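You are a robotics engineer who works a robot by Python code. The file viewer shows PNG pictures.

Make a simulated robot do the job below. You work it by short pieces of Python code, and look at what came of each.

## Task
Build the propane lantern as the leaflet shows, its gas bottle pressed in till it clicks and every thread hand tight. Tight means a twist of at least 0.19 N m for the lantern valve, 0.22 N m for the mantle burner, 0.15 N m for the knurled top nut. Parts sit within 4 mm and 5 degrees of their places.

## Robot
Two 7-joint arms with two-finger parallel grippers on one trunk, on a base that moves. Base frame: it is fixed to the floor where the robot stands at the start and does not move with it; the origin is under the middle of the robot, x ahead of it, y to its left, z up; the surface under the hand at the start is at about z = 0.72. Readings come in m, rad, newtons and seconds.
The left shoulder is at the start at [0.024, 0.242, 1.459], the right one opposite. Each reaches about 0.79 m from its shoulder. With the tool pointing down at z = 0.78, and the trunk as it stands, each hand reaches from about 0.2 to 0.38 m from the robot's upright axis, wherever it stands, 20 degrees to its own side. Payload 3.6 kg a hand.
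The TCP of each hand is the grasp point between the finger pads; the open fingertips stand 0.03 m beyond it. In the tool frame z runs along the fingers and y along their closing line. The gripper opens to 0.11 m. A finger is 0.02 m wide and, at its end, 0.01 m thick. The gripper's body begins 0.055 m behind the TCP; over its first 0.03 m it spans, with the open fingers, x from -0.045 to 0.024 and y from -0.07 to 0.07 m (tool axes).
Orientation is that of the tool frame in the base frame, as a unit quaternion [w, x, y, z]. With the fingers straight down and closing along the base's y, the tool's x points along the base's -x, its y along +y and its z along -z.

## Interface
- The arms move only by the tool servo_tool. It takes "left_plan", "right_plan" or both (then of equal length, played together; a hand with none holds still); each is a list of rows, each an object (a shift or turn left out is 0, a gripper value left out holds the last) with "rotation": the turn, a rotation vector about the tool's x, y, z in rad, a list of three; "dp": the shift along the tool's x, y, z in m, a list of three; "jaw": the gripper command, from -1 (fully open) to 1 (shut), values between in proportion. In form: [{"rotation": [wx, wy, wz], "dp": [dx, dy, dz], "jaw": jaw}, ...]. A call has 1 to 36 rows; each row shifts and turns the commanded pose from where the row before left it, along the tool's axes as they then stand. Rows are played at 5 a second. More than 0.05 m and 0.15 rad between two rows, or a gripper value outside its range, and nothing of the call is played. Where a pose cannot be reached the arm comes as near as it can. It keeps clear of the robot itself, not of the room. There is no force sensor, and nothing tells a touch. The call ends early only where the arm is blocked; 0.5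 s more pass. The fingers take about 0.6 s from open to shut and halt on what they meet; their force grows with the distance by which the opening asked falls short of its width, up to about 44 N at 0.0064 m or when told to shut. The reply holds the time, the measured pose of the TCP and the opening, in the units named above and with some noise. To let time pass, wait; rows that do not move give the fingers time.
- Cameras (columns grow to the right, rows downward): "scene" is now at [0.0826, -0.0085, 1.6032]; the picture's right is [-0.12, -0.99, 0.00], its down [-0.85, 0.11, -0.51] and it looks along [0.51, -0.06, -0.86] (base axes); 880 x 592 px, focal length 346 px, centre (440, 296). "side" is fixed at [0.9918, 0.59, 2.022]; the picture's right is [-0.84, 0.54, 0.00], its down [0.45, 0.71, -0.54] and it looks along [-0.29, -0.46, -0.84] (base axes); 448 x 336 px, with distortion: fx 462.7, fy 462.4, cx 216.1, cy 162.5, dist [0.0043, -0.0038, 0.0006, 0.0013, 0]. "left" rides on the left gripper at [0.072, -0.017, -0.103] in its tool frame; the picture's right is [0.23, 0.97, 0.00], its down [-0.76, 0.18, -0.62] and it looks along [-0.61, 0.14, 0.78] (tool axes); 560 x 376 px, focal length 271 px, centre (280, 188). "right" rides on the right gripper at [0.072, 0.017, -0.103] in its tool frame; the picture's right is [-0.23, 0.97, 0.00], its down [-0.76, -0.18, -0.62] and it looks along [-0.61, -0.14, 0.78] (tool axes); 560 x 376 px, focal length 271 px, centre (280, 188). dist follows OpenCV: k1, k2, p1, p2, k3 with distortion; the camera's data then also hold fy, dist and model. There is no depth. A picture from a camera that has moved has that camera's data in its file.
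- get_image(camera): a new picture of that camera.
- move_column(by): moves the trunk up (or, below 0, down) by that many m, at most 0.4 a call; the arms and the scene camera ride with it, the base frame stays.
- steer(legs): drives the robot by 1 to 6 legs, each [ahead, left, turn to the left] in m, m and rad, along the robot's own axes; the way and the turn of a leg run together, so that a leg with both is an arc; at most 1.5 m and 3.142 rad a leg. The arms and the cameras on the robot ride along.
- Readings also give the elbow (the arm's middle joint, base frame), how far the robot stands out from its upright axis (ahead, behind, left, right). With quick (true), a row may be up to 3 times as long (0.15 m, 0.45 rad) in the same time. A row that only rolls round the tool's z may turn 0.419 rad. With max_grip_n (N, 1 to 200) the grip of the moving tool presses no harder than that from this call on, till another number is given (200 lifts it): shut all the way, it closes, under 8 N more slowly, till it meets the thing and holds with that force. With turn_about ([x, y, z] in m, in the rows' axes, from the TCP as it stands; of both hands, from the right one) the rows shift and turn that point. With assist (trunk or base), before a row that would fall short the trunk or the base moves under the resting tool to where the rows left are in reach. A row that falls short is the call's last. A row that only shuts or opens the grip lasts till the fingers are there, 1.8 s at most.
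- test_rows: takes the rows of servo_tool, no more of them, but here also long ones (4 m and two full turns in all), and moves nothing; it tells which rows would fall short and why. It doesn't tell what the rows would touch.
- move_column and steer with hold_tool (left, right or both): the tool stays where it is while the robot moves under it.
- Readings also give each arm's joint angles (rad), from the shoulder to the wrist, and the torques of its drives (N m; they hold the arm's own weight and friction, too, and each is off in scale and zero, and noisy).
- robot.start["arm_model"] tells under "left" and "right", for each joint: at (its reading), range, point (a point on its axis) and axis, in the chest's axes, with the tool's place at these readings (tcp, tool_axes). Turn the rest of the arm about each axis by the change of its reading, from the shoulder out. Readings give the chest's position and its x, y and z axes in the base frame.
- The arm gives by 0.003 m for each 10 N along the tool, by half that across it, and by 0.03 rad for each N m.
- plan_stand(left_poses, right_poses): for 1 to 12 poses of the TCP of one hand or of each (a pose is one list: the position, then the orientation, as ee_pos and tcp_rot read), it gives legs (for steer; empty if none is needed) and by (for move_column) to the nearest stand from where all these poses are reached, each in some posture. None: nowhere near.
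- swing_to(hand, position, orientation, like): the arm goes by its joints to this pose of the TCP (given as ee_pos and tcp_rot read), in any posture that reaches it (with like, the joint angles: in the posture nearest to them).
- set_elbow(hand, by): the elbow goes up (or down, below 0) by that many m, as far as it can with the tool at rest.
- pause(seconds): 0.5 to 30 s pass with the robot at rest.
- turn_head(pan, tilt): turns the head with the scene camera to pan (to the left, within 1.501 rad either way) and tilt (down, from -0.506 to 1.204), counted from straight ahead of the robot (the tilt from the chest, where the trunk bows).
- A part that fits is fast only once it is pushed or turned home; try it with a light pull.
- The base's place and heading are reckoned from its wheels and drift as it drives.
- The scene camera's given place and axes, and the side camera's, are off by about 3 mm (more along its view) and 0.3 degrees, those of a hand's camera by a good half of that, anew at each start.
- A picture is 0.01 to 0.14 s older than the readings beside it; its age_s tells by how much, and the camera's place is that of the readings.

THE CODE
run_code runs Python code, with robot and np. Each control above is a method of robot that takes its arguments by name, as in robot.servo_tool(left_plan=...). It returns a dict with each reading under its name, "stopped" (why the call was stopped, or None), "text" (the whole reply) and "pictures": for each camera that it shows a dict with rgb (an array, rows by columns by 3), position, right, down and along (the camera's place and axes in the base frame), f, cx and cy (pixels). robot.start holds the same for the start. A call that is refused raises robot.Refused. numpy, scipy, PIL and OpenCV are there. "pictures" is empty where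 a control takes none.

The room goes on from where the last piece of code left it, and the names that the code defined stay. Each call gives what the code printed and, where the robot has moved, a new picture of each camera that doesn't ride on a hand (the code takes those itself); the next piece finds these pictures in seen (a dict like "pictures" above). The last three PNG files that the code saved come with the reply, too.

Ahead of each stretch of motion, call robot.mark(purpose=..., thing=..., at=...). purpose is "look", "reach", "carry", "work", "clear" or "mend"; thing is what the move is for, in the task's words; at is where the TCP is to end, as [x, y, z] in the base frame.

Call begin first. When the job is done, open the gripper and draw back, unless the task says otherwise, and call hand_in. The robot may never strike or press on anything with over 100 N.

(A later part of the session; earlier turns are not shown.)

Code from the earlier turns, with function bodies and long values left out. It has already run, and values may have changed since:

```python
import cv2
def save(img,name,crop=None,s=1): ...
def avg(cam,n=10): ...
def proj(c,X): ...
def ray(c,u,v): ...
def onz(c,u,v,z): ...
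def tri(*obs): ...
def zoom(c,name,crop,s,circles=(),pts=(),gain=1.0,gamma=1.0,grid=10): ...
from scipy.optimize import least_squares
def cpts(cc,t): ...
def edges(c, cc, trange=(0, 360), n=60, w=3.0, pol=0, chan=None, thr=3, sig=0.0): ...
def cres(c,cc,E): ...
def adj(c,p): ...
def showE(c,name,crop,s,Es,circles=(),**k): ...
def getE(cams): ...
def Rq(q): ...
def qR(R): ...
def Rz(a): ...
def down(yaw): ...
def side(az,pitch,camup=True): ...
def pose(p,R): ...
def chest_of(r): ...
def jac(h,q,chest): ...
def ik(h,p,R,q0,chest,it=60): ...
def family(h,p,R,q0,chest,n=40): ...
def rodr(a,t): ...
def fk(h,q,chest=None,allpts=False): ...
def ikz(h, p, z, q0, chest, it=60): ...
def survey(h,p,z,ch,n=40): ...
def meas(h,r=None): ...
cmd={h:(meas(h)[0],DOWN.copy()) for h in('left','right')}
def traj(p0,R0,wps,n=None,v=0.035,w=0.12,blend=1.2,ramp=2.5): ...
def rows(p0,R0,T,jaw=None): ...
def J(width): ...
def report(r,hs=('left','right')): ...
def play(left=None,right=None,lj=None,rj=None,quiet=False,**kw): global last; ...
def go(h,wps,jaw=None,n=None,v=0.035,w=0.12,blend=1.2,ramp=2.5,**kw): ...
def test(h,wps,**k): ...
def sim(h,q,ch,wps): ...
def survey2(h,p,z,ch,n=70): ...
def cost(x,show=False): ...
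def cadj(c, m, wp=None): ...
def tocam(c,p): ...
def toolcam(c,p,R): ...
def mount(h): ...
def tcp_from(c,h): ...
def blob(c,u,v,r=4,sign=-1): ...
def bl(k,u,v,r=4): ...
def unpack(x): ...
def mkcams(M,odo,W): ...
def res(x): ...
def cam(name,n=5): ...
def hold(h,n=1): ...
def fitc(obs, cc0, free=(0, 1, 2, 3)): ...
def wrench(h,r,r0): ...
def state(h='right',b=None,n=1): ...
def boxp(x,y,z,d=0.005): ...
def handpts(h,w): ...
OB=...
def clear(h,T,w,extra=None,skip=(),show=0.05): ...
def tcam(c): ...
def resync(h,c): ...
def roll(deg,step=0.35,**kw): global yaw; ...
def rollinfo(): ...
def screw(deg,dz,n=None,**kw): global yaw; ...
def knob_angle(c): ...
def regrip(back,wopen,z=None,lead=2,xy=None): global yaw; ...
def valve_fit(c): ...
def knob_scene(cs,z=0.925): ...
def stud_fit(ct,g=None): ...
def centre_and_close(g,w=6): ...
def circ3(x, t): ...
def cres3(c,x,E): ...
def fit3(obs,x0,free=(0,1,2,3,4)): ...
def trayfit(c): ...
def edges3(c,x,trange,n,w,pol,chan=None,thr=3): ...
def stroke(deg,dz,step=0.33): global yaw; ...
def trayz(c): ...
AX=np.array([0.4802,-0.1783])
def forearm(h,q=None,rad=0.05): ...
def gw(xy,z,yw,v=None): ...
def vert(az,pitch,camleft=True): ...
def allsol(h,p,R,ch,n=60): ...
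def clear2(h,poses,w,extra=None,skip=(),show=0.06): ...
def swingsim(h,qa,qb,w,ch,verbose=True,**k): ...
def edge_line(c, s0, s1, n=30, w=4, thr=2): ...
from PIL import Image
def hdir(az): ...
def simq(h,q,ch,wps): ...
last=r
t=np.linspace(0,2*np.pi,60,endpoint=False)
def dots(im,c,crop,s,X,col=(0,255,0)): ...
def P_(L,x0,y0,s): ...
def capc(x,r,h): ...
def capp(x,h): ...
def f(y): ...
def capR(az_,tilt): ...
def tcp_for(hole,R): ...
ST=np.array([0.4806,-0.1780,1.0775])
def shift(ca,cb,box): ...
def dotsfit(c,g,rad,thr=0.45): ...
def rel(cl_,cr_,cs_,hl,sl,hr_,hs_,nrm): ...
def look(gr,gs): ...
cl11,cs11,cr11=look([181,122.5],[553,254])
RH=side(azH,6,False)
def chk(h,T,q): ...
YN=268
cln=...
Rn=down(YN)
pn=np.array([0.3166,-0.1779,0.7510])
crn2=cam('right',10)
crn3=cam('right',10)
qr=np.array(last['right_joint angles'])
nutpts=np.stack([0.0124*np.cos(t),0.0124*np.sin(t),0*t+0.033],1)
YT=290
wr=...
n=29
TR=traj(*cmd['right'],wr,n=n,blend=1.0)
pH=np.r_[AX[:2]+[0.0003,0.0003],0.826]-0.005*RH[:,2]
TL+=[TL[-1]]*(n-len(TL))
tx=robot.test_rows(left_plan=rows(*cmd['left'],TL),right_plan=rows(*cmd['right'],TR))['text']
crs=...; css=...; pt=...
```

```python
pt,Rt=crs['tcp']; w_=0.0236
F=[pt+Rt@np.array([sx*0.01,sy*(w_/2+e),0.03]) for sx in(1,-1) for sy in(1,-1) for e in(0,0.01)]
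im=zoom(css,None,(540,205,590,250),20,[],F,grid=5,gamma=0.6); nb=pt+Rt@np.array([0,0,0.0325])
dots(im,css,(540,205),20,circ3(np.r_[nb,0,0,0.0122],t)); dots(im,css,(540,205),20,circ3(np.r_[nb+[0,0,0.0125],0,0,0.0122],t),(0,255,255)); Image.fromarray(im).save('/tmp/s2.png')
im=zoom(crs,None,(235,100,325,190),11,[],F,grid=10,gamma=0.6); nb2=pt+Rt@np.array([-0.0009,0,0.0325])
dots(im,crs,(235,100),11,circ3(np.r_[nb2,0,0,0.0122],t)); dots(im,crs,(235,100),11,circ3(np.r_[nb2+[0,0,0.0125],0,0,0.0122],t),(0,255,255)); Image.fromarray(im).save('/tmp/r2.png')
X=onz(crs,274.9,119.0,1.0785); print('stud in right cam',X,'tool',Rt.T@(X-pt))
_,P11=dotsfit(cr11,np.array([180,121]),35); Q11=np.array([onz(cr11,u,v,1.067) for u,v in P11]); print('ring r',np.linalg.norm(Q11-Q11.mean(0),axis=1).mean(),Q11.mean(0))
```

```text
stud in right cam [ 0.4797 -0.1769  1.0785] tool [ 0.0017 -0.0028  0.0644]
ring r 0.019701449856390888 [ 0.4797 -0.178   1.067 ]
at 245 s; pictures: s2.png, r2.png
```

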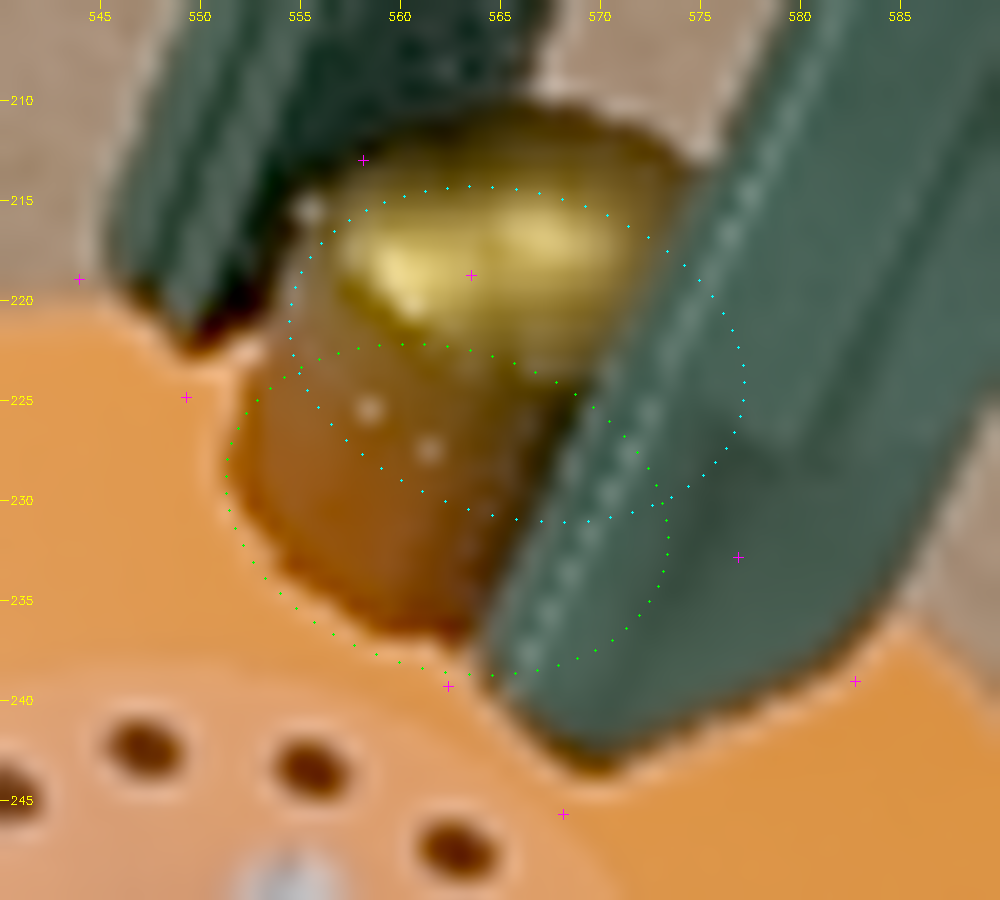

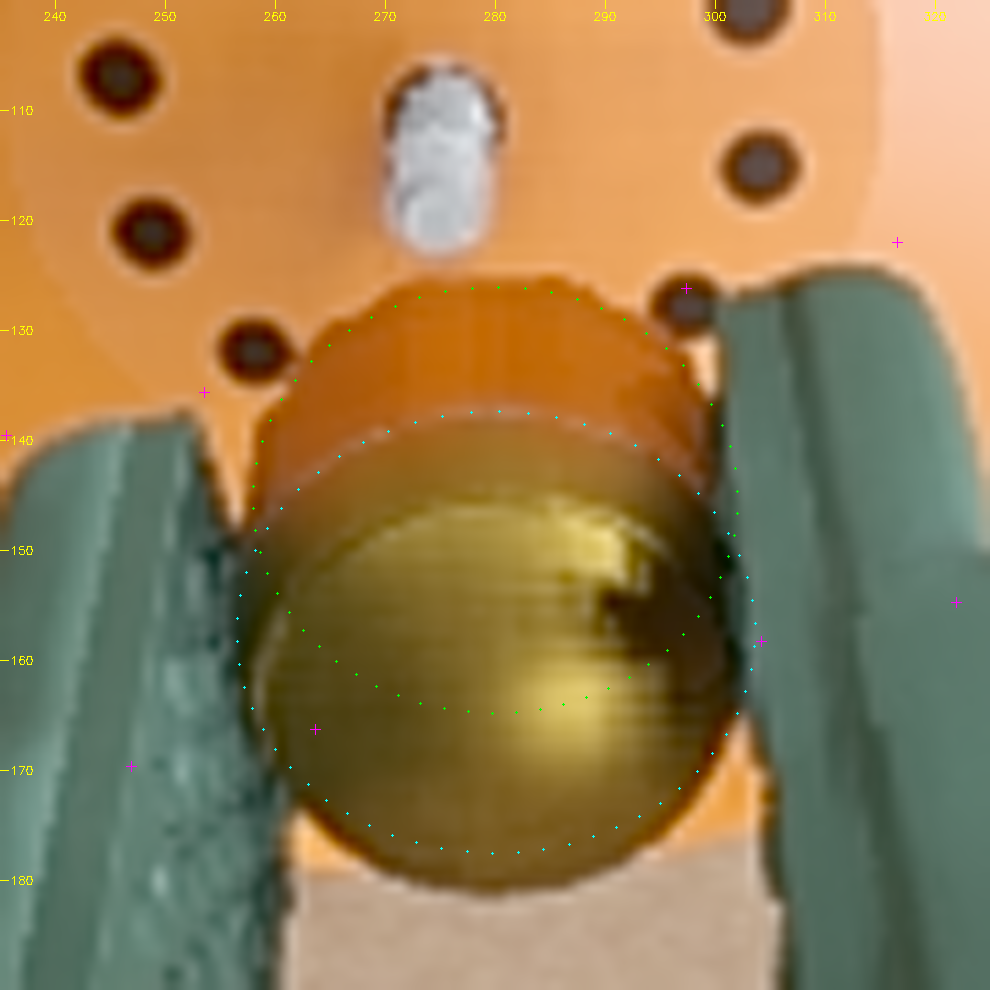

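```python
oR=proj(crs,nb2)[0]+[-0.3,-0.4]; oS=proj(css,nb)[0]+[0.2,-1.8]
zoom(css,'/tmp/s2.png',(544,242,564,262),30,[(ST[0],ST[1],1.0785,0.003)],grid=5)
print(proj(css,ST),dotsfit(css,np.array([551.5,255]),22)[0],dotsfit(cs11,np.array([551.5,255]),22)[0])
def f(d): return np.concatenate([(proj(crs,nb+d)[0]-proj(crs,nb)[0])-(np.array([274.9,119.0])-oR),(proj(css,nb+d)[0]-proj(css,nb)[0])-(np.array([554.6,249.3])-oS)])
s=least_squares(f,np.array([0,0,-0.03]),x_scale=0.001); print('stud - nut bottom mm',np.round(s.x*1e3,2),np.round(s.fun,2),'nb',nb)
# depth from the dot ring
def darkdots(c,box,thr=0.4):
    x0,y0,x1,y1=box; S=c['f32'][y0:y1,x0:x1,0]; bg=cv2.medianBlur(np.clip(S,0,255).astype(np.uint8),25).astype(np.float32); D=np.clip(1-S/bg,0,1)
    from scipy import ndimage as ni
    L,n=ni.label(D>thr); P=[]
    for i in range(1,n+1):
        m=L==i
        if 25<m.sum()<110:
            m=ni.binary_dilation(m,iterations=2); yy,xx=np.nonzero(m); w=D[m]**1.5; P.append([(xx*w).sum()/w.sum()+x0+.5,(yy*w).sum()/w.sum()+y0+.5])
    return np.array(P)
def ringfit(c,P,r0=0.0197):
    def g(x): 
        Q=np.array([onz(c,u,v,x[2]) for u,v in P]); return (np.linalg.norm(Q[:,:2]-x[:2],axis=1)-r0)*1e3
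    s=least_squares(g,[0.48,-0.177,1.066],x_scale=0.001,loss='soft_l1',f_scale=0.1); return s.x,np.round(s.fun,2)
Pd=darkdots(crs,(232,68,316,127)); print(np.round(Pd,1)); rg0=ringfit(crs,Pd); print(rg0)
```

```text
[[554.8879 250.2109]] [551.5254 255.0309] [551.5895 255.2002]
stud - nut bottom mm [ -3.15   0.57 -33.27] [-0.02  0.11 -0.2   0.05] nb [ 0.4828 -0.1775  1.1104]
[[279.5  81.3]
 [263.5  83.3]
 [294.3  88. ]
 [251.2  93. ]
 [303.1 100.6]
 [245.9 107.1]
 [304.1 115.2]
 [248.8 121.3]]
(array([ 0.4798, -0.1762,  1.0677]), array([ 0.06, -0.01, -0.03, -0.02, -0.04,  0.03,  0.03, -0.02]))
at 245 s; pictures: s2.png
```

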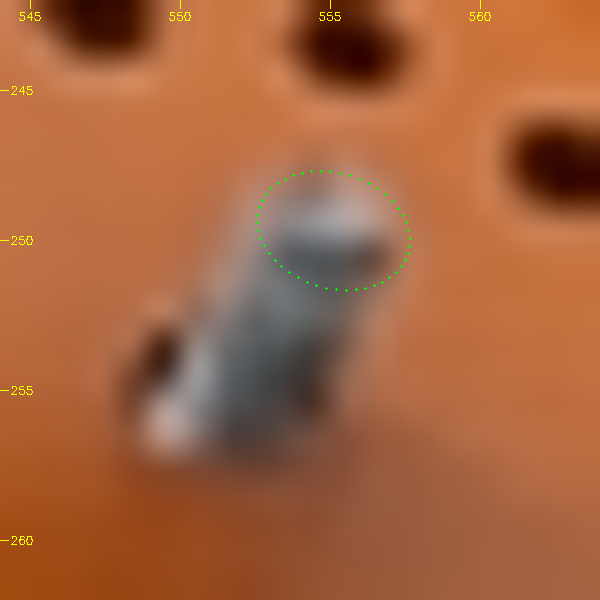

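```python
RT=down(YT); yaw=YT
r=go('right',[([0.4782,-0.1770,1.1125],RT)],v=0.011,ramp=1.5)
def nutlook(show=True):
    c=cam('right',10); s_=cam('scene',8); pt,Rt=c['tcp']; nb_=pt+Rt@np.array([0,0,0.0325])
    Pd=darkdots(c,(215,70,345,150)); x,res=ringfit(c,Pd); 
    stud=x+[0,-0.0006,0.0105]; nutc=pt+Rt@np.array([-0.0007,-0.0001,0.0325])
    print('tcp',pt,len(Pd),res,'stud-nut mm',np.round((stud-nutc)*1e3,2))
    if show:
        im=zoom(c,None,(225,75,335,195),8,[(x[0],x[1],x[2],0.0197)],grid=10,gamma=0.7); Image.fromarray(im).save('/tmp/r2.png')
        im=zoom(s_,None,(530,220,585,275),16,[(ST[0]+0.0007,ST[1]+0.0002,1.0788,0.003)],grid=5,gamma=0.6); dots(im,s_,(530,220),16,circ3(np.r_[nb_,0,0,0.0122],t),(0,255,255)); Image.fromarray(im).save('/tmp/s2.png')
    return c,s_
c1,s1=nutlook()
```

```text
t 245.9 stopped None
  right [ 0.4797 -0.1773  1.113 ] err mm [ 1.5 -0.3  0.5] rot deg [ 0.    0.   -0.05] w 0.0236
    q [1.414, 0.785, -1.134, 2.229, 2.505, -2.407, -2.738] tq [13.24, 0.3, 6.81, 0.02, -0.03, -0.03, 0.04] el [0.4058, -0.4462, 1.2111]
tcp [ 0.4792 -0.1776  1.1131] 8 [ 0.04  0.01 -0.11  0.    0.02 -0.04 -1.64  7.73] stud-nut mm [ 0.21  1.47 -1.02]
at 246 s; pictures: scene, side, r2.png, s2.png
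```

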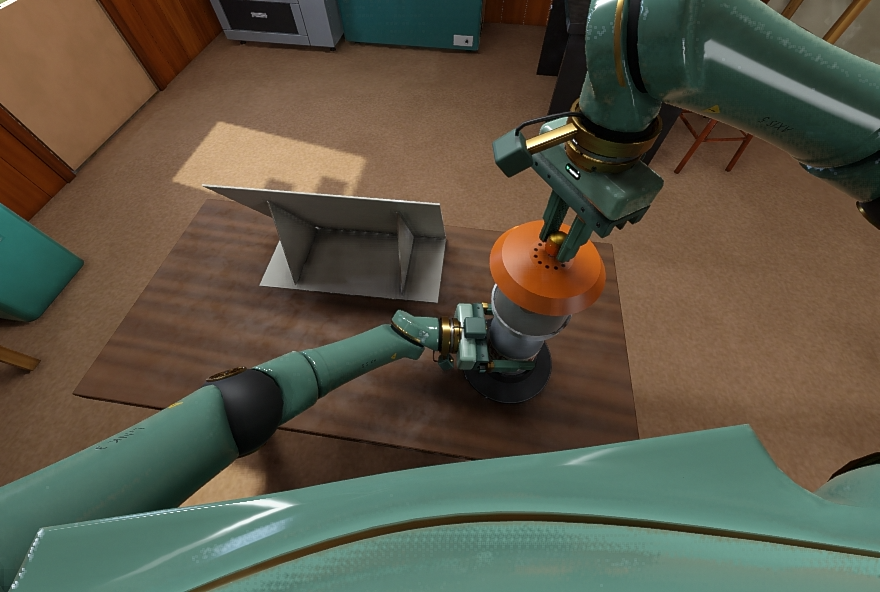

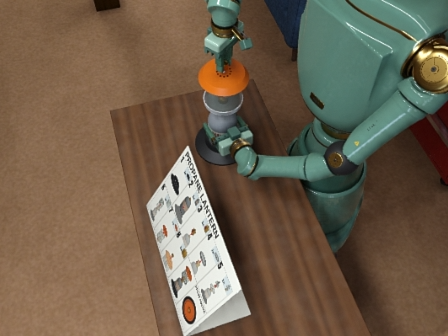

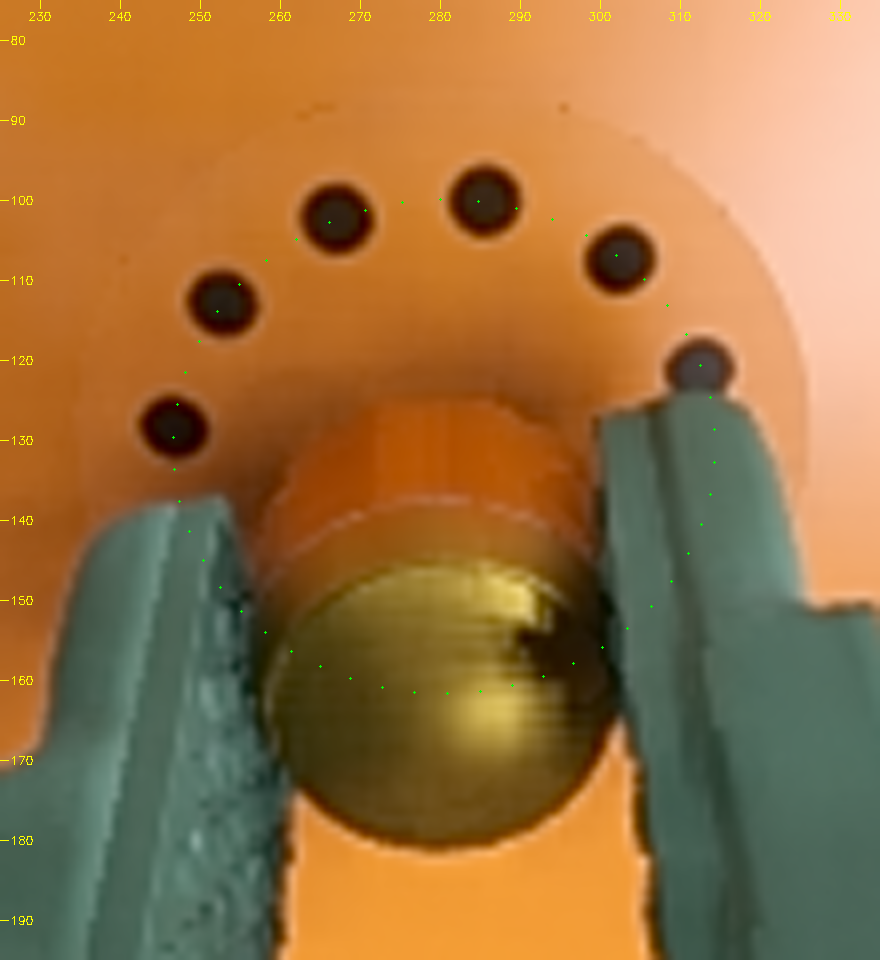

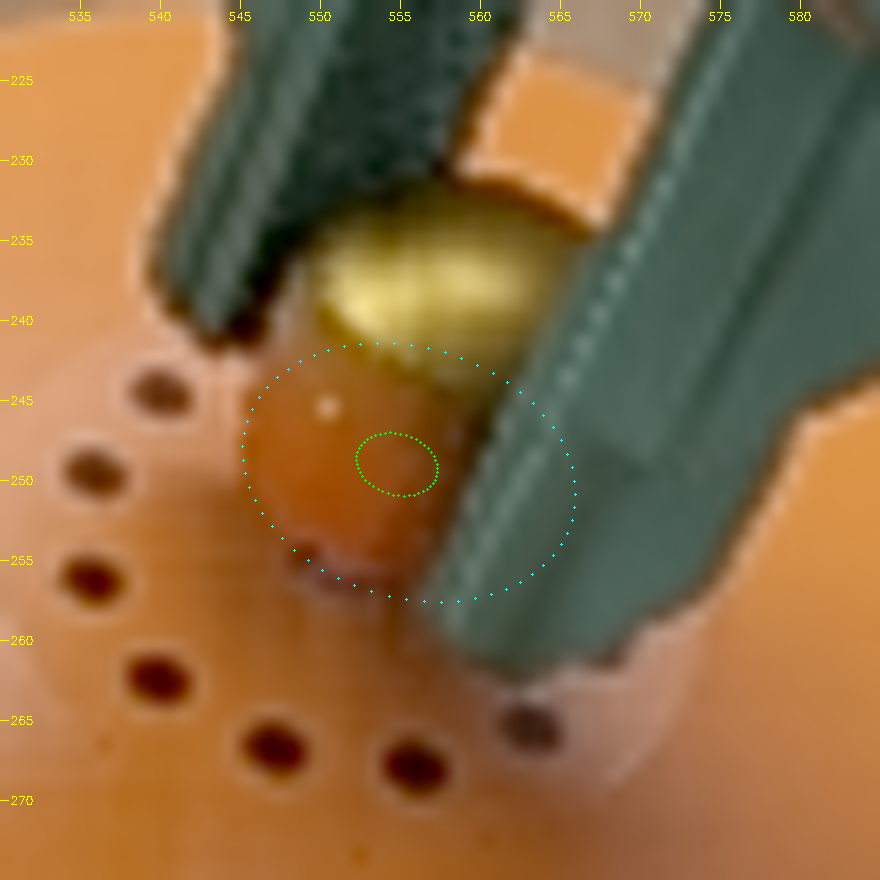

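```python
P0=darkdots(crs,(232,68,316,127)); X0=np.array([onz(crs,u,v,rg0[0][2]) for u,v in P0])
def moved(c):
    P=darkdots(c,(215,70,345,150)); pt1=c['tcp'][0]; pr=proj(c,X0); pairs=[]
    for p_ in P:
        i=np.argmin(np.linalg.norm(pr-p_,axis=1))
        if np.linalg.norm(pr[i]-p_)<5 and not(p_[0]>305 and p_[1]>116): pairs.append((i,p_))
    I=[a for a,b in pairs]; B=np.array([b for a,b in pairs])
    s=least_squares(lambda d:(proj(c,X0[I]-d)-B).ravel(),np.zeros(3),x_scale=0.001,loss='soft_l1',f_scale=0.2)
    print(len(I),np.round(abs(s.fun).max(),2)); return pt1+s.x-crs['tcp'][0]
mv=moved(c1); print('moved',mv*1e3,'stud-nut',np.round(np.array([-3.15,0.57,-33.27])-mv*1e3,2))
A=css['f32'][196:240,545:590].mean(2).astype(np.float32); B=s1['f32'].mean(2).astype(np.float32)
W=np.array([[0.97,0,538.5],[0,0.97,217]],np.float32); cc,W=cv2.findTransformECC(A,B,W,cv2.MOTION_AFFINE,(3,200,1e-6),None,3)
o1=W@np.r_[oS-[545.5,196.5],1]+0.5; print(cc,o1,'pred',oS+proj(css,nb+mv)[0]-proj(css,nb)[0])
```

```text
6 3.89
moved [ -3.3037   0.3318 -29.9381] stud-nut [ 0.15  0.24 -3.33]
0.8420993758711242 [553.7762 249.4674] pred [555.4308 247.6811]
at 246 s; pictures: none, as the robot has not moved
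```

```python
base=last; p,R=cmd['right']
r=go('right',[(p+[0.0002,0.0003,-0.0075],R)],n=5,ramp=1.5)
c2=cam('right',8); print('F',np.round(wrench('right',last,base),2)); mv2=moved(c2); print('stud-nut',np.round(np.array([-3.15,0.57,-33.27])-mv2*1e3,2))
zoom(c2,'/tmp/r2.png',(225,75,335,195),8,grid=10,gamma=0.7)
```

```text
t 247.2 stopped None
  right [ 0.4794 -0.178   1.1054] err mm [ 1.  -1.3  0.4] rot deg [ 0.    0.   -0.05] w 0.0236
    q [1.386, 0.785, -1.131, 2.232, 2.477, -2.403, -2.745] tq [12.93, 1.14, 6.85, 0.07, -0.02, -0.03, 0.03] el [0.4084, -0.4431, 1.2056]
F [ 0.64  2.29  0.47 -0.31  0.06 -0.  ]
5 0.08
stud-nut [-0.05  0.32  4.21]
at 247 s; pictures: scene, side, r2.png
```

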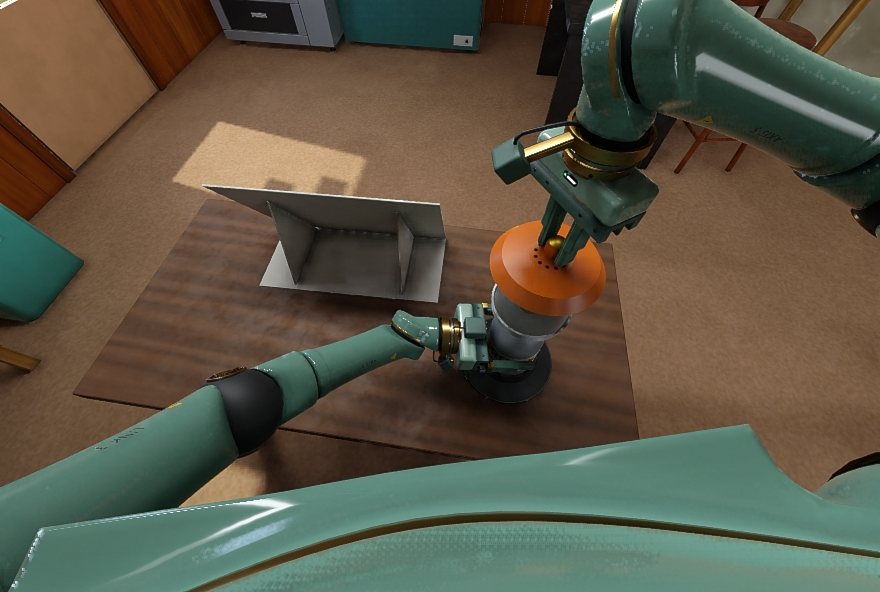

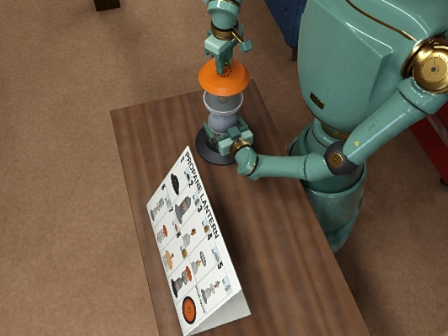

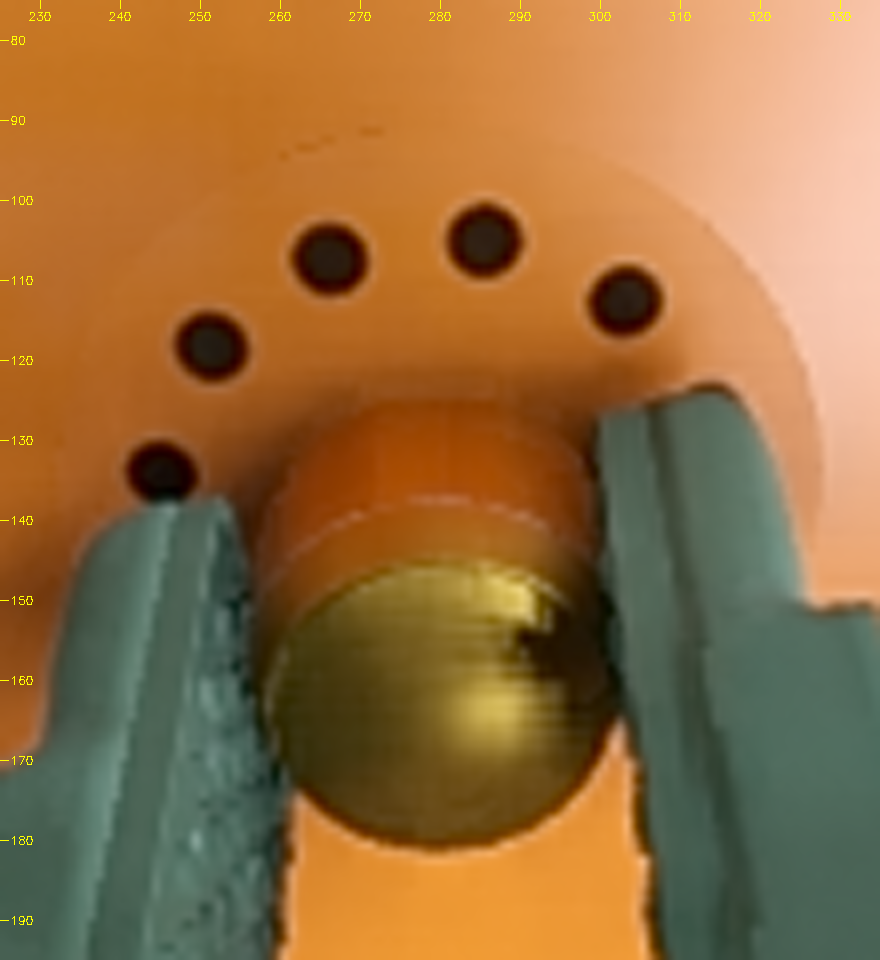

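```python
p,R=cmd['right']
r=go('right',[(p+[0,0.0001,-0.004],R)],n=3,ramp=1)
c3=cam('right',8); print('F',np.round(wrench('right',last,base),2))
def moved(c):
    P=darkdots(c,(215,70,345,150)); pt1=c['tcp'][0]; pr=proj(c,X0); pairs=[]
    for p_ in P:
        i=np.argmin(np.linalg.norm(pr-p_,axis=1))
        if np.linalg.norm(pr[i]-p_)<5 and p_[1]<124 and p_[0]<309: pairs.append((i,p_))
    I=[a for a,b in pairs]; B=np.array([b for a,b in pairs])
    s=least_squares(lambda d:(proj(c,X0[I]-d)-B).ravel(),np.zeros(3),x_scale=0.001,loss='soft_l1',f_scale=0.2)
    print(len(I),np.round(abs(s.fun).max(),2)); return pt1+s.x-crs['tcp'][0]
print('stud-nut',np.round(np.array([-3.15,0.57,-33.27])-moved(c3)*1e3,2), 'nut shift',shift(c2,c3,(262,140,298,178)))
zoom(c3,'/tmp/r2.png',(225,75,335,195),8,grid=10,gamma=0.7)
```

```text
t 248.2 stopped None
  right [ 0.48   -0.1779  1.1032] err mm [ 1.6 -1.3  2.2] rot deg [-0.09  0.07 -0.05] w 0.0236
    q [1.384, 0.78, -1.134, 2.231, 2.471, -2.405, -2.744] tq [11.64, -0.16, 4.87, 0.12, 0.04, 0.26, 0.07] el [0.4036, -0.4434, 1.2015]
F [ 0.32 -2.02  6.34  0.08  0.01  0.03]
4 0.07
stud-nut [-0.06  0.02  5.8 ] nut shift (array([ 0.15, -0.13], dtype=float32), 0.993)
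at 248 s; pictures: scene, side, r2.png
```

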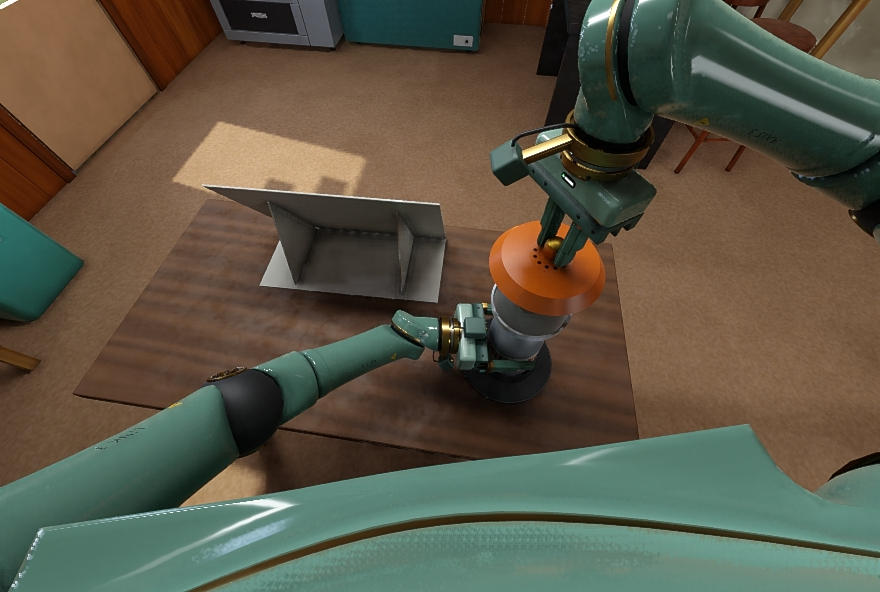

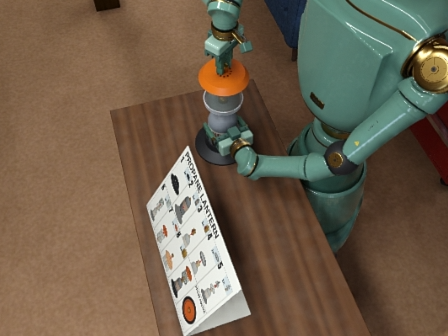

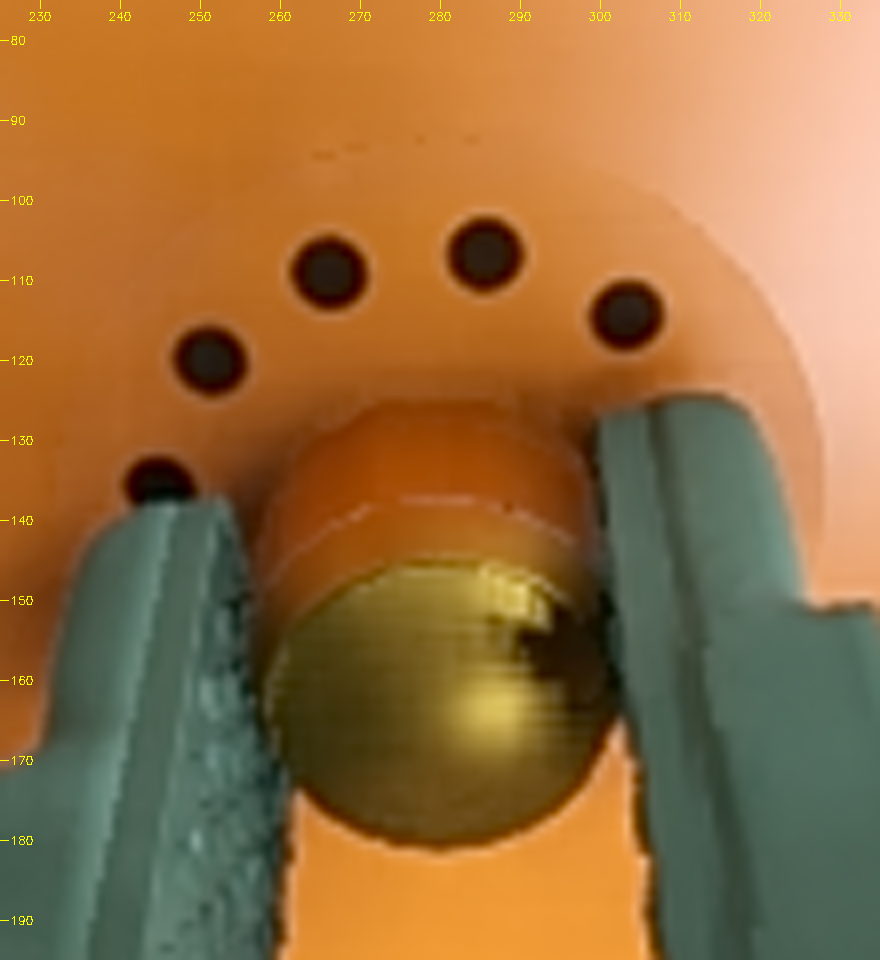

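```python
def strokeT(deg,dz,step=0.33):
    a=np.radians(deg); n=int(np.ceil(a/step+0.8)); vel=np.ones(n); vel[0]=vel[-1]=0.6
    p,R=cmd['right']; return [(p.copy(),R@Rz(a*u)) for u in np.cumsum(vel)/vel.sum()]
print(robot.test_rows(right_plan=rows(*cmd['right'],strokeT(345,0)))['text'][:300])
robot.mark(purpose='work',thing='knurled top nut',at=[0.4795,-0.1772,1.098])
r=roll(345,step=0.33,quiet=True); rollinfo(); report(r,['right'])
c4=cam('right',8); s4=cam('scene',6); print('tcp',c4['tcp'][0],'before',c3['tcp'][0],'F',np.round(wrench('right',last,base),2))
Pd=darkdots(c4,(215,70,345,150)); Pd=Pd[(Pd[:,1]<124)&(Pd[:,0]<309)]; print(np.round(Pd,1))
zoom(c4,'/tmp/r2.png',(225,75,335,195),8,grid=10,gamma=0.7)
```

```text
every row is in reach
  yaw -55 lag deg -0.18 tq7 0.09 q7 2.621
t 252.6 stopped None
  right [ 0.4798 -0.1787  1.103 ] err mm [ 1.4 -2.1  2. ] rot deg [-0.26  0.   -0.18] w 0.0236
    q [2.358, 0.684, -2.253, 2.234, 2.265, -1.318, 2.621] tq [11.19, -1.99, 5.02, -1.12, 0.26, 0.45, 0.09] el [0.3807, -0.4204, 1.4067]
tcp [ 0.4792 -0.1782  1.1043] before [ 0.4792 -0.1774  1.1045] F [-5.84 -5.68  8.15  0.58 -1.09  0.06]
[[276.1 107.8]
 [295.7 110.4]
 [258.1 114.7]]
at 253 s; pictures: scene, side, r2.png
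```

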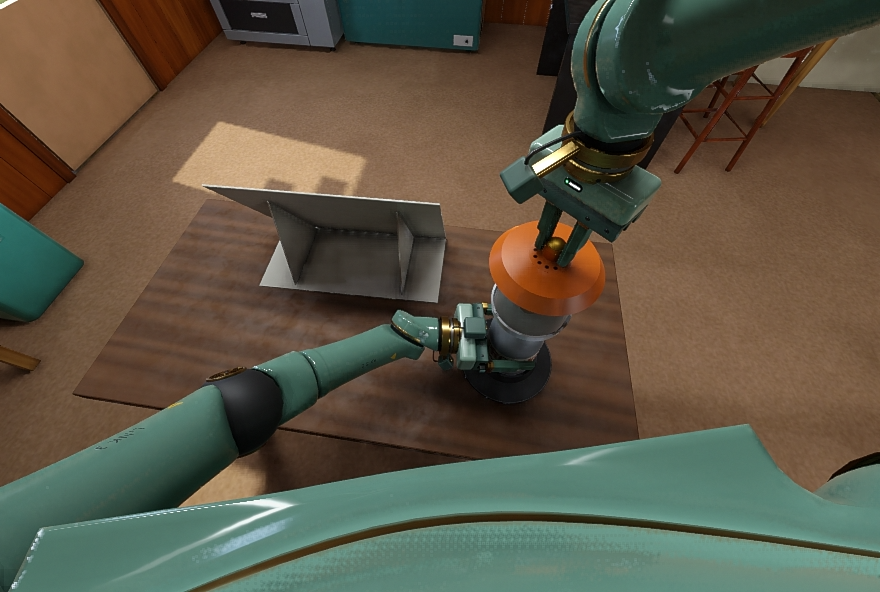

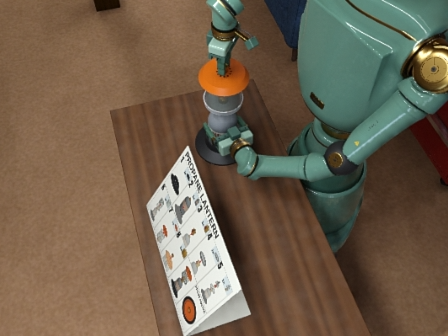

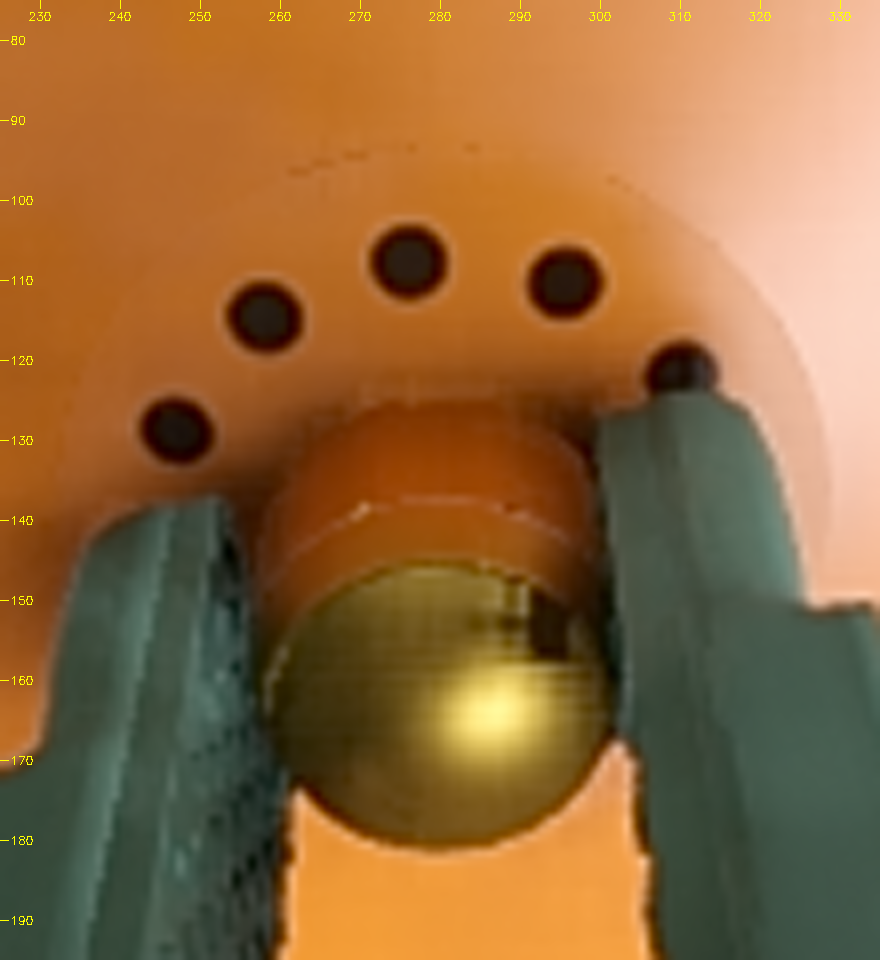

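```python
def ringv(c):
    Pd=darkdots(c,(215,70,345,150)); Pd=Pd[(Pd[:,1]<125)&(Pd[:,0]<305)]; tc=tcam(c)
    # nut on tool axis: solve the cap's depth with the ring centre fixed beside the axis
    def g(x):
        Q=np.array([onz(tc,u,v,x[0]) for u,v in Pd]); return (np.linalg.norm(Q[:,:2]-[-0.0001,0.0002],axis=1)-0.0197)*1e3
    s=least_squares(g,[0.037],x_scale=0.001); return round(s.x[0]*1e3,2),np.round(s.fun,2)
print(ringv(c2),ringv(c3),ringv(c4))
r=regrip(345,0.04,z=1.1020,lead=2); rollinfo()
c5=cam('right',6); print(c5['tcp'][0],ringv(c5),'nut shift',shift(c4,c5,(264,140,296,184)))
zoom(c5,'/tmp/r2.png',(225,75,335,195),8,grid=10,gamma=0.7)
```

```text
(np.float64(40.75), array([-0.01, -0.08,  0.07,  0.08])) (np.float64(38.37), array([ 0.02, -0.08,  0.06,  0.03])) (np.float64(36.99), array([-0.06,  0.18, -0.14]))
  yaw 290 lag deg 0.52 tq7 0.09 q7 -2.772
[ 0.4791 -0.1784  1.1035] (np.float64(35.99), array([ 0.12, -0.18,  0.28, -0.27])) nut shift (array([2.  , 0.32], dtype=float32), 0.721)
at 257 s; pictures: scene, side, r2.png
```

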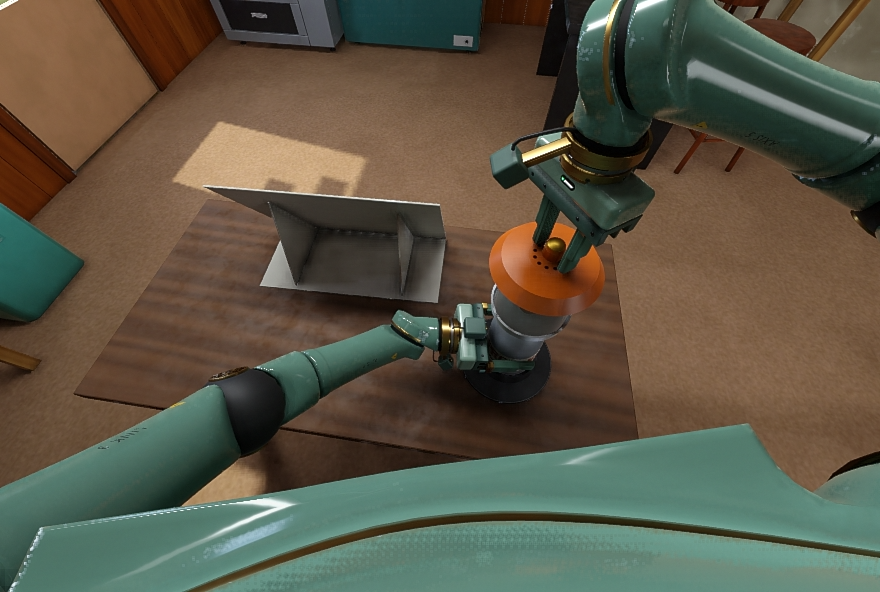

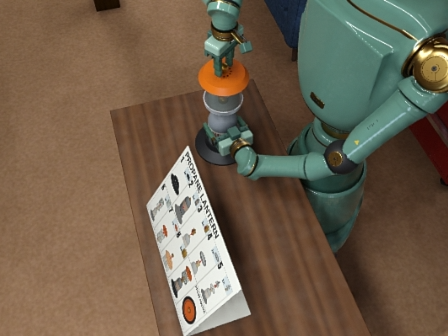

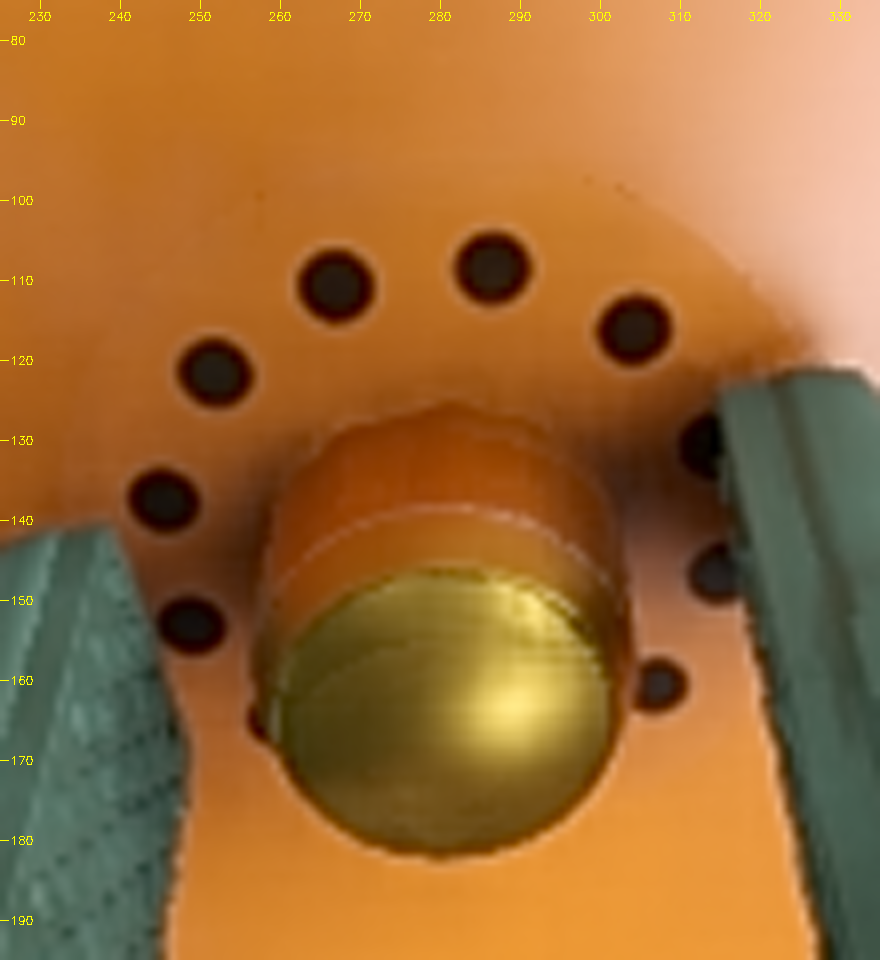

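```python
r=play(right=hold('right',1),rj=1.0,quiet=True); w0=last['right_gripper_width']
c5b=cam('right',4)
r=stroke(345,-0.0016); rollinfo(); report(r,['right'])
c6=cam('right',8); print(w0,'tcp',c6['tcp'][0],ringv(c5b),ringv(c6))
zoom(c6,'/tmp/r2.png',(225,75,335,195),8,grid=10,gamma=0.7)
```

```text
yaw -55 lag deg -0.03 tq7 0.03 q7 2.623
t 262.0 stopped None
  right [ 0.48   -0.176   1.1018] err mm [1.6 0.6 1.4] rot deg [ 0.    0.   -0.03] w 0.0241
    q [2.353, 0.689, -2.251, 2.236, 2.26, -1.319, 2.623] tq [12.49, -1.97, 6.19, -2.03, 0.06, -0.14, 0.03] el [0.3798, -0.4216, 1.4058]
0.024 tcp [ 0.4805 -0.1772  1.1014] (np.float64(35.97), array([ 0.02, -0.08,  0.08,  0.  ])) (np.float64(34.65), array([-0.04,  0.2 , -0.18]))
at 262 s; pictures: scene, side, r2.png
```

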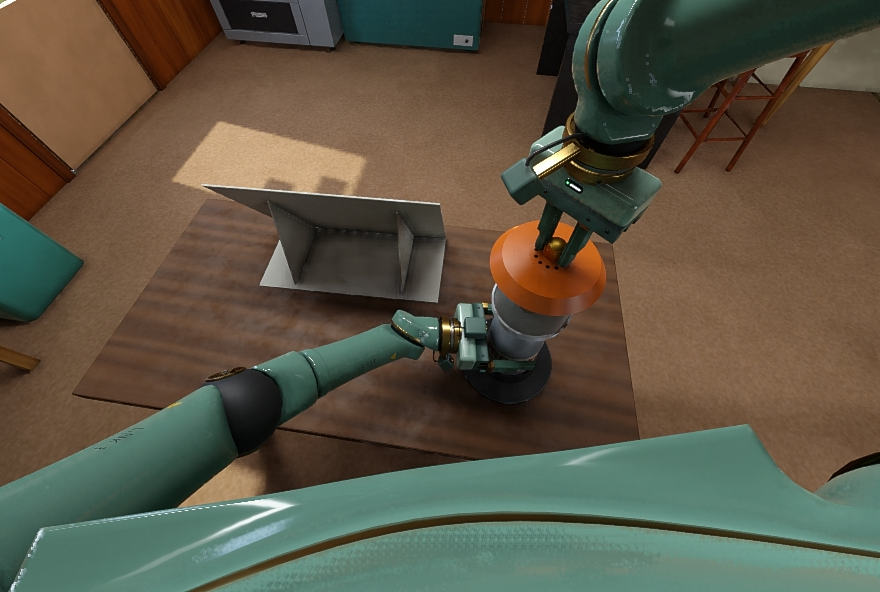

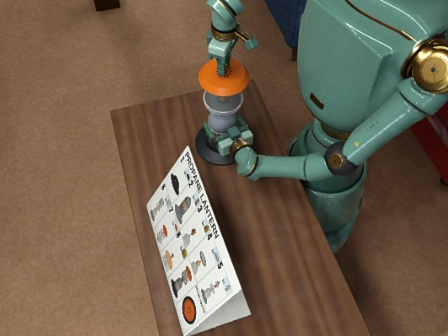

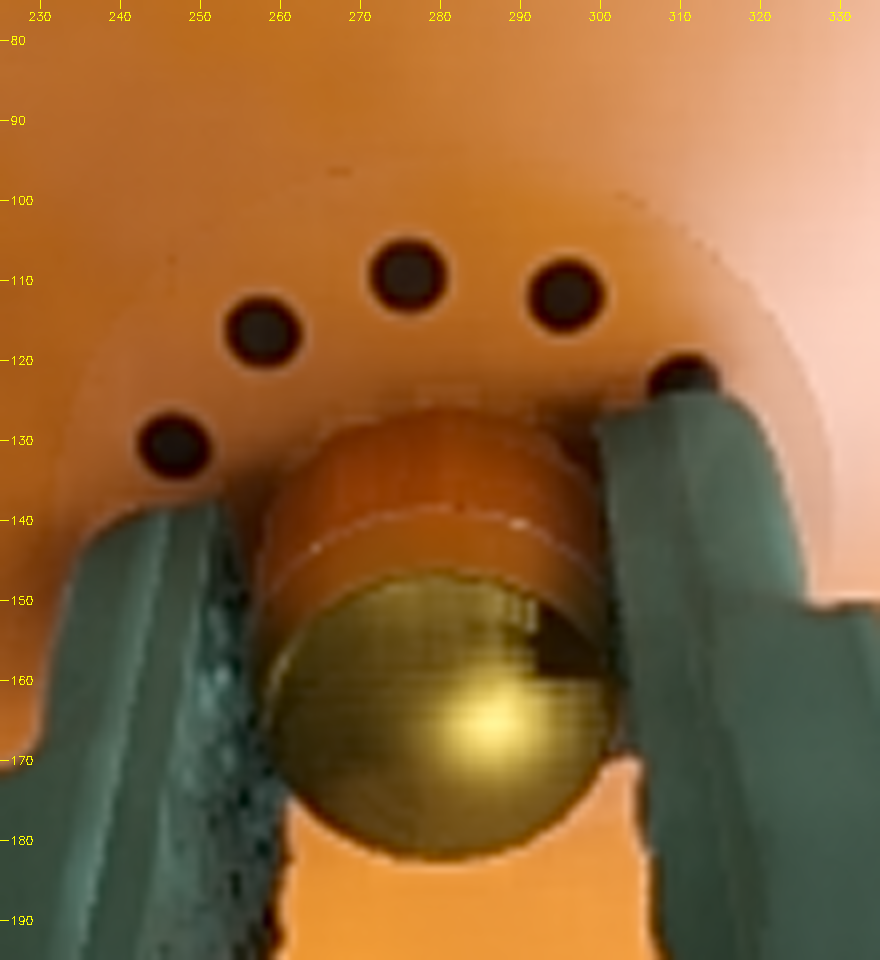

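```python
r=regrip(345,0.04,z=1.1007,lead=2)
r=play(right=hold('right',1),rj=1.0,quiet=True); w0=last['right_gripper_width']
c7a=cam('right',4)
r=stroke(345,-0.0016); rollinfo(); report(r,['right'])
c7=cam('right',8); print(w0,'tcp',c7['tcp'][0],ringv(c7a),ringv(c7))
Image.fromarray(np.hstack([zoom(c,None,(235,90,325,190),8,grid=10,gamma=0.7) for c in(c7a,c7)])).save('/tmp/r2.png')
```

```text
yaw -55 lag deg 0.13 tq7 0.1 q7 2.628
t 272.2 stopped None
  right [ 0.4798 -0.1757  1.1003] err mm [1.4 0.9 1.2] rot deg [0.11 0.2  0.13] w 0.0232
    q [2.335, 0.698, -2.232, 2.234, 2.257, -1.333, 2.628] tq [12.58, -1.35, 5.31, -1.94, 0.02, 0.02, 0.1] el [0.3806, -0.4233, 1.4027]
0.0232 tcp [ 0.4804 -0.1774  1.1014] (np.float64(32.17), array([ 0.06, -0.06,  0.06, -0.11])) (np.float64(30.98), array([-0.03,  0.19, -0.19]))
at 272 s; pictures: scene, side, r2.png
```

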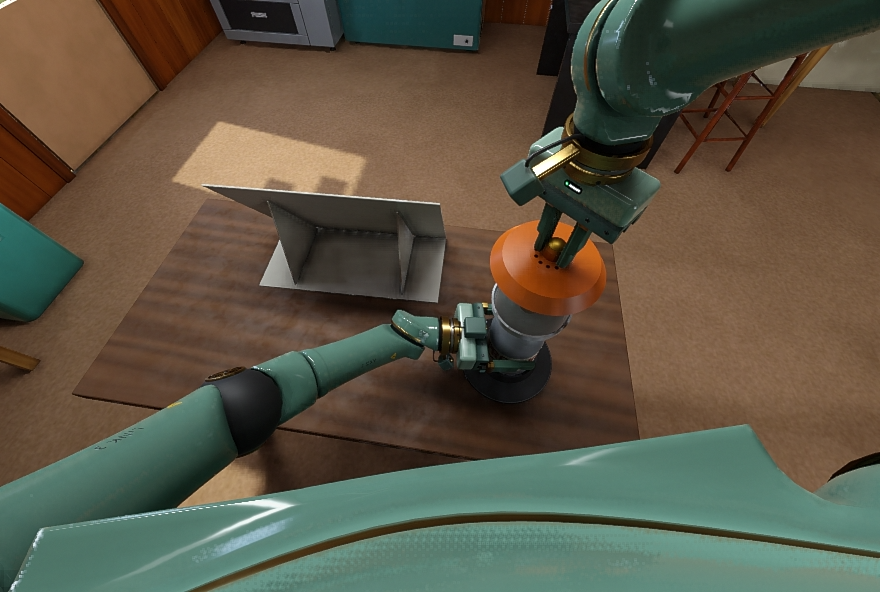

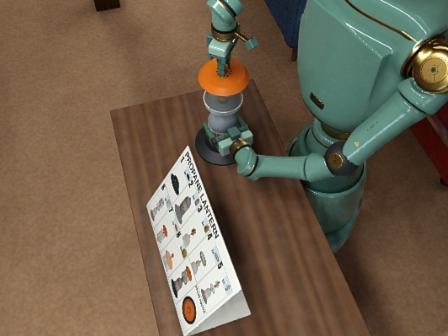

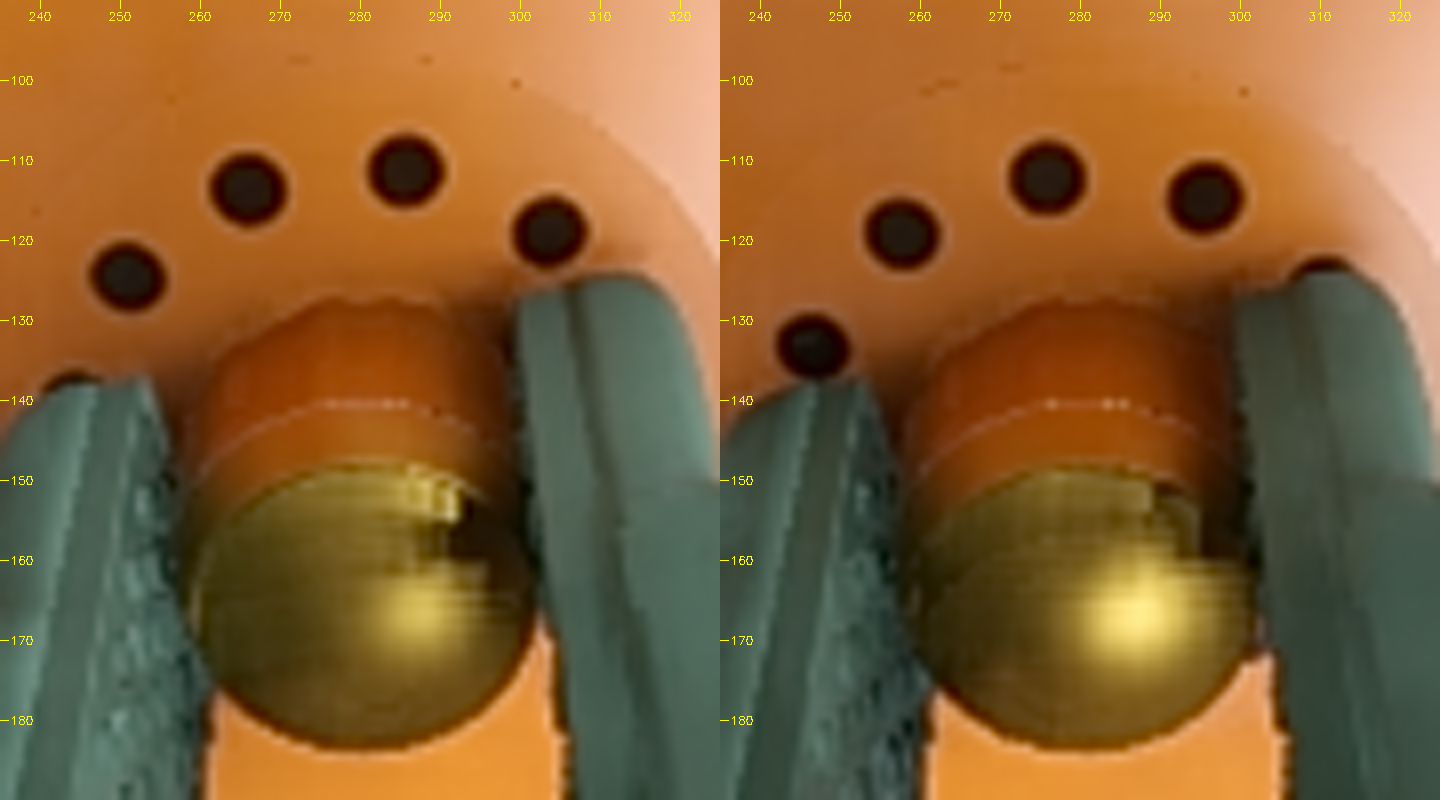

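```python
p,R=cmd['right']
r=regrip(345,0.04,z=1.1000,lead=2,xy=p[:2]+[0.0002,-0.0005])
r=play(right=hold('right',1),rj=1.0,quiet=True); print('w',last['right_gripper_width']); rollinfo()
c8a=cam('right',4); tot=0; shots=[c8a]
step=70; first=True
while tot<340:
    r=stroke(step,-0.0008) if first else roll(step,step=0.3,quiet=True)
    first=False; tot+=step; tq=last['right_joint torques'][6]; print(tot,'w',last['right_gripper_width'],end=''); rollinfo()
    shots.append(cam('right',3))
    if tq>0.27 or r['stopped']: break
    step=min(345-tot,55 if tq<0.14 else 22)
Image.fromarray(np.hstack([zoom(c,None,(245,100,315,190),6,grid=10,gamma=0.7) for c in shots[-4:]])).save('/tmp/r2.png')
print([ringv(c)[0] for c in shots])
```

```text
w 0.0236
  yaw 290 lag deg 0.36 tq7 0.05 q7 -2.77
70 w 0.0232  yaw 220 lag deg -0.01 tq7 0.05 q7 -1.724
125 w 0.0232  yaw 165 lag deg 0.05 tq7 0.09 q7 -0.853
180 w 0.0236  yaw 110 lag deg -0.21 tq7 0.05 q7 0.024
235 w 0.0236  yaw 55 lag deg 0.03 tq7 0.06 q7 0.897
290 w 0.0236  yaw 0 lag deg -0.11 tq7 0.07 q7 1.773
345 w 0.0236  yaw -55 lag deg 0.23 tq7 0.05 q7 2.627
[np.float64(34.91), np.float64(33.25), np.float64(31.52), np.float64(30.88), np.float64(31.3), np.float64(32.72), np.float64(33.7)]
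at 285 s; pictures: scene, side, r2.png
```

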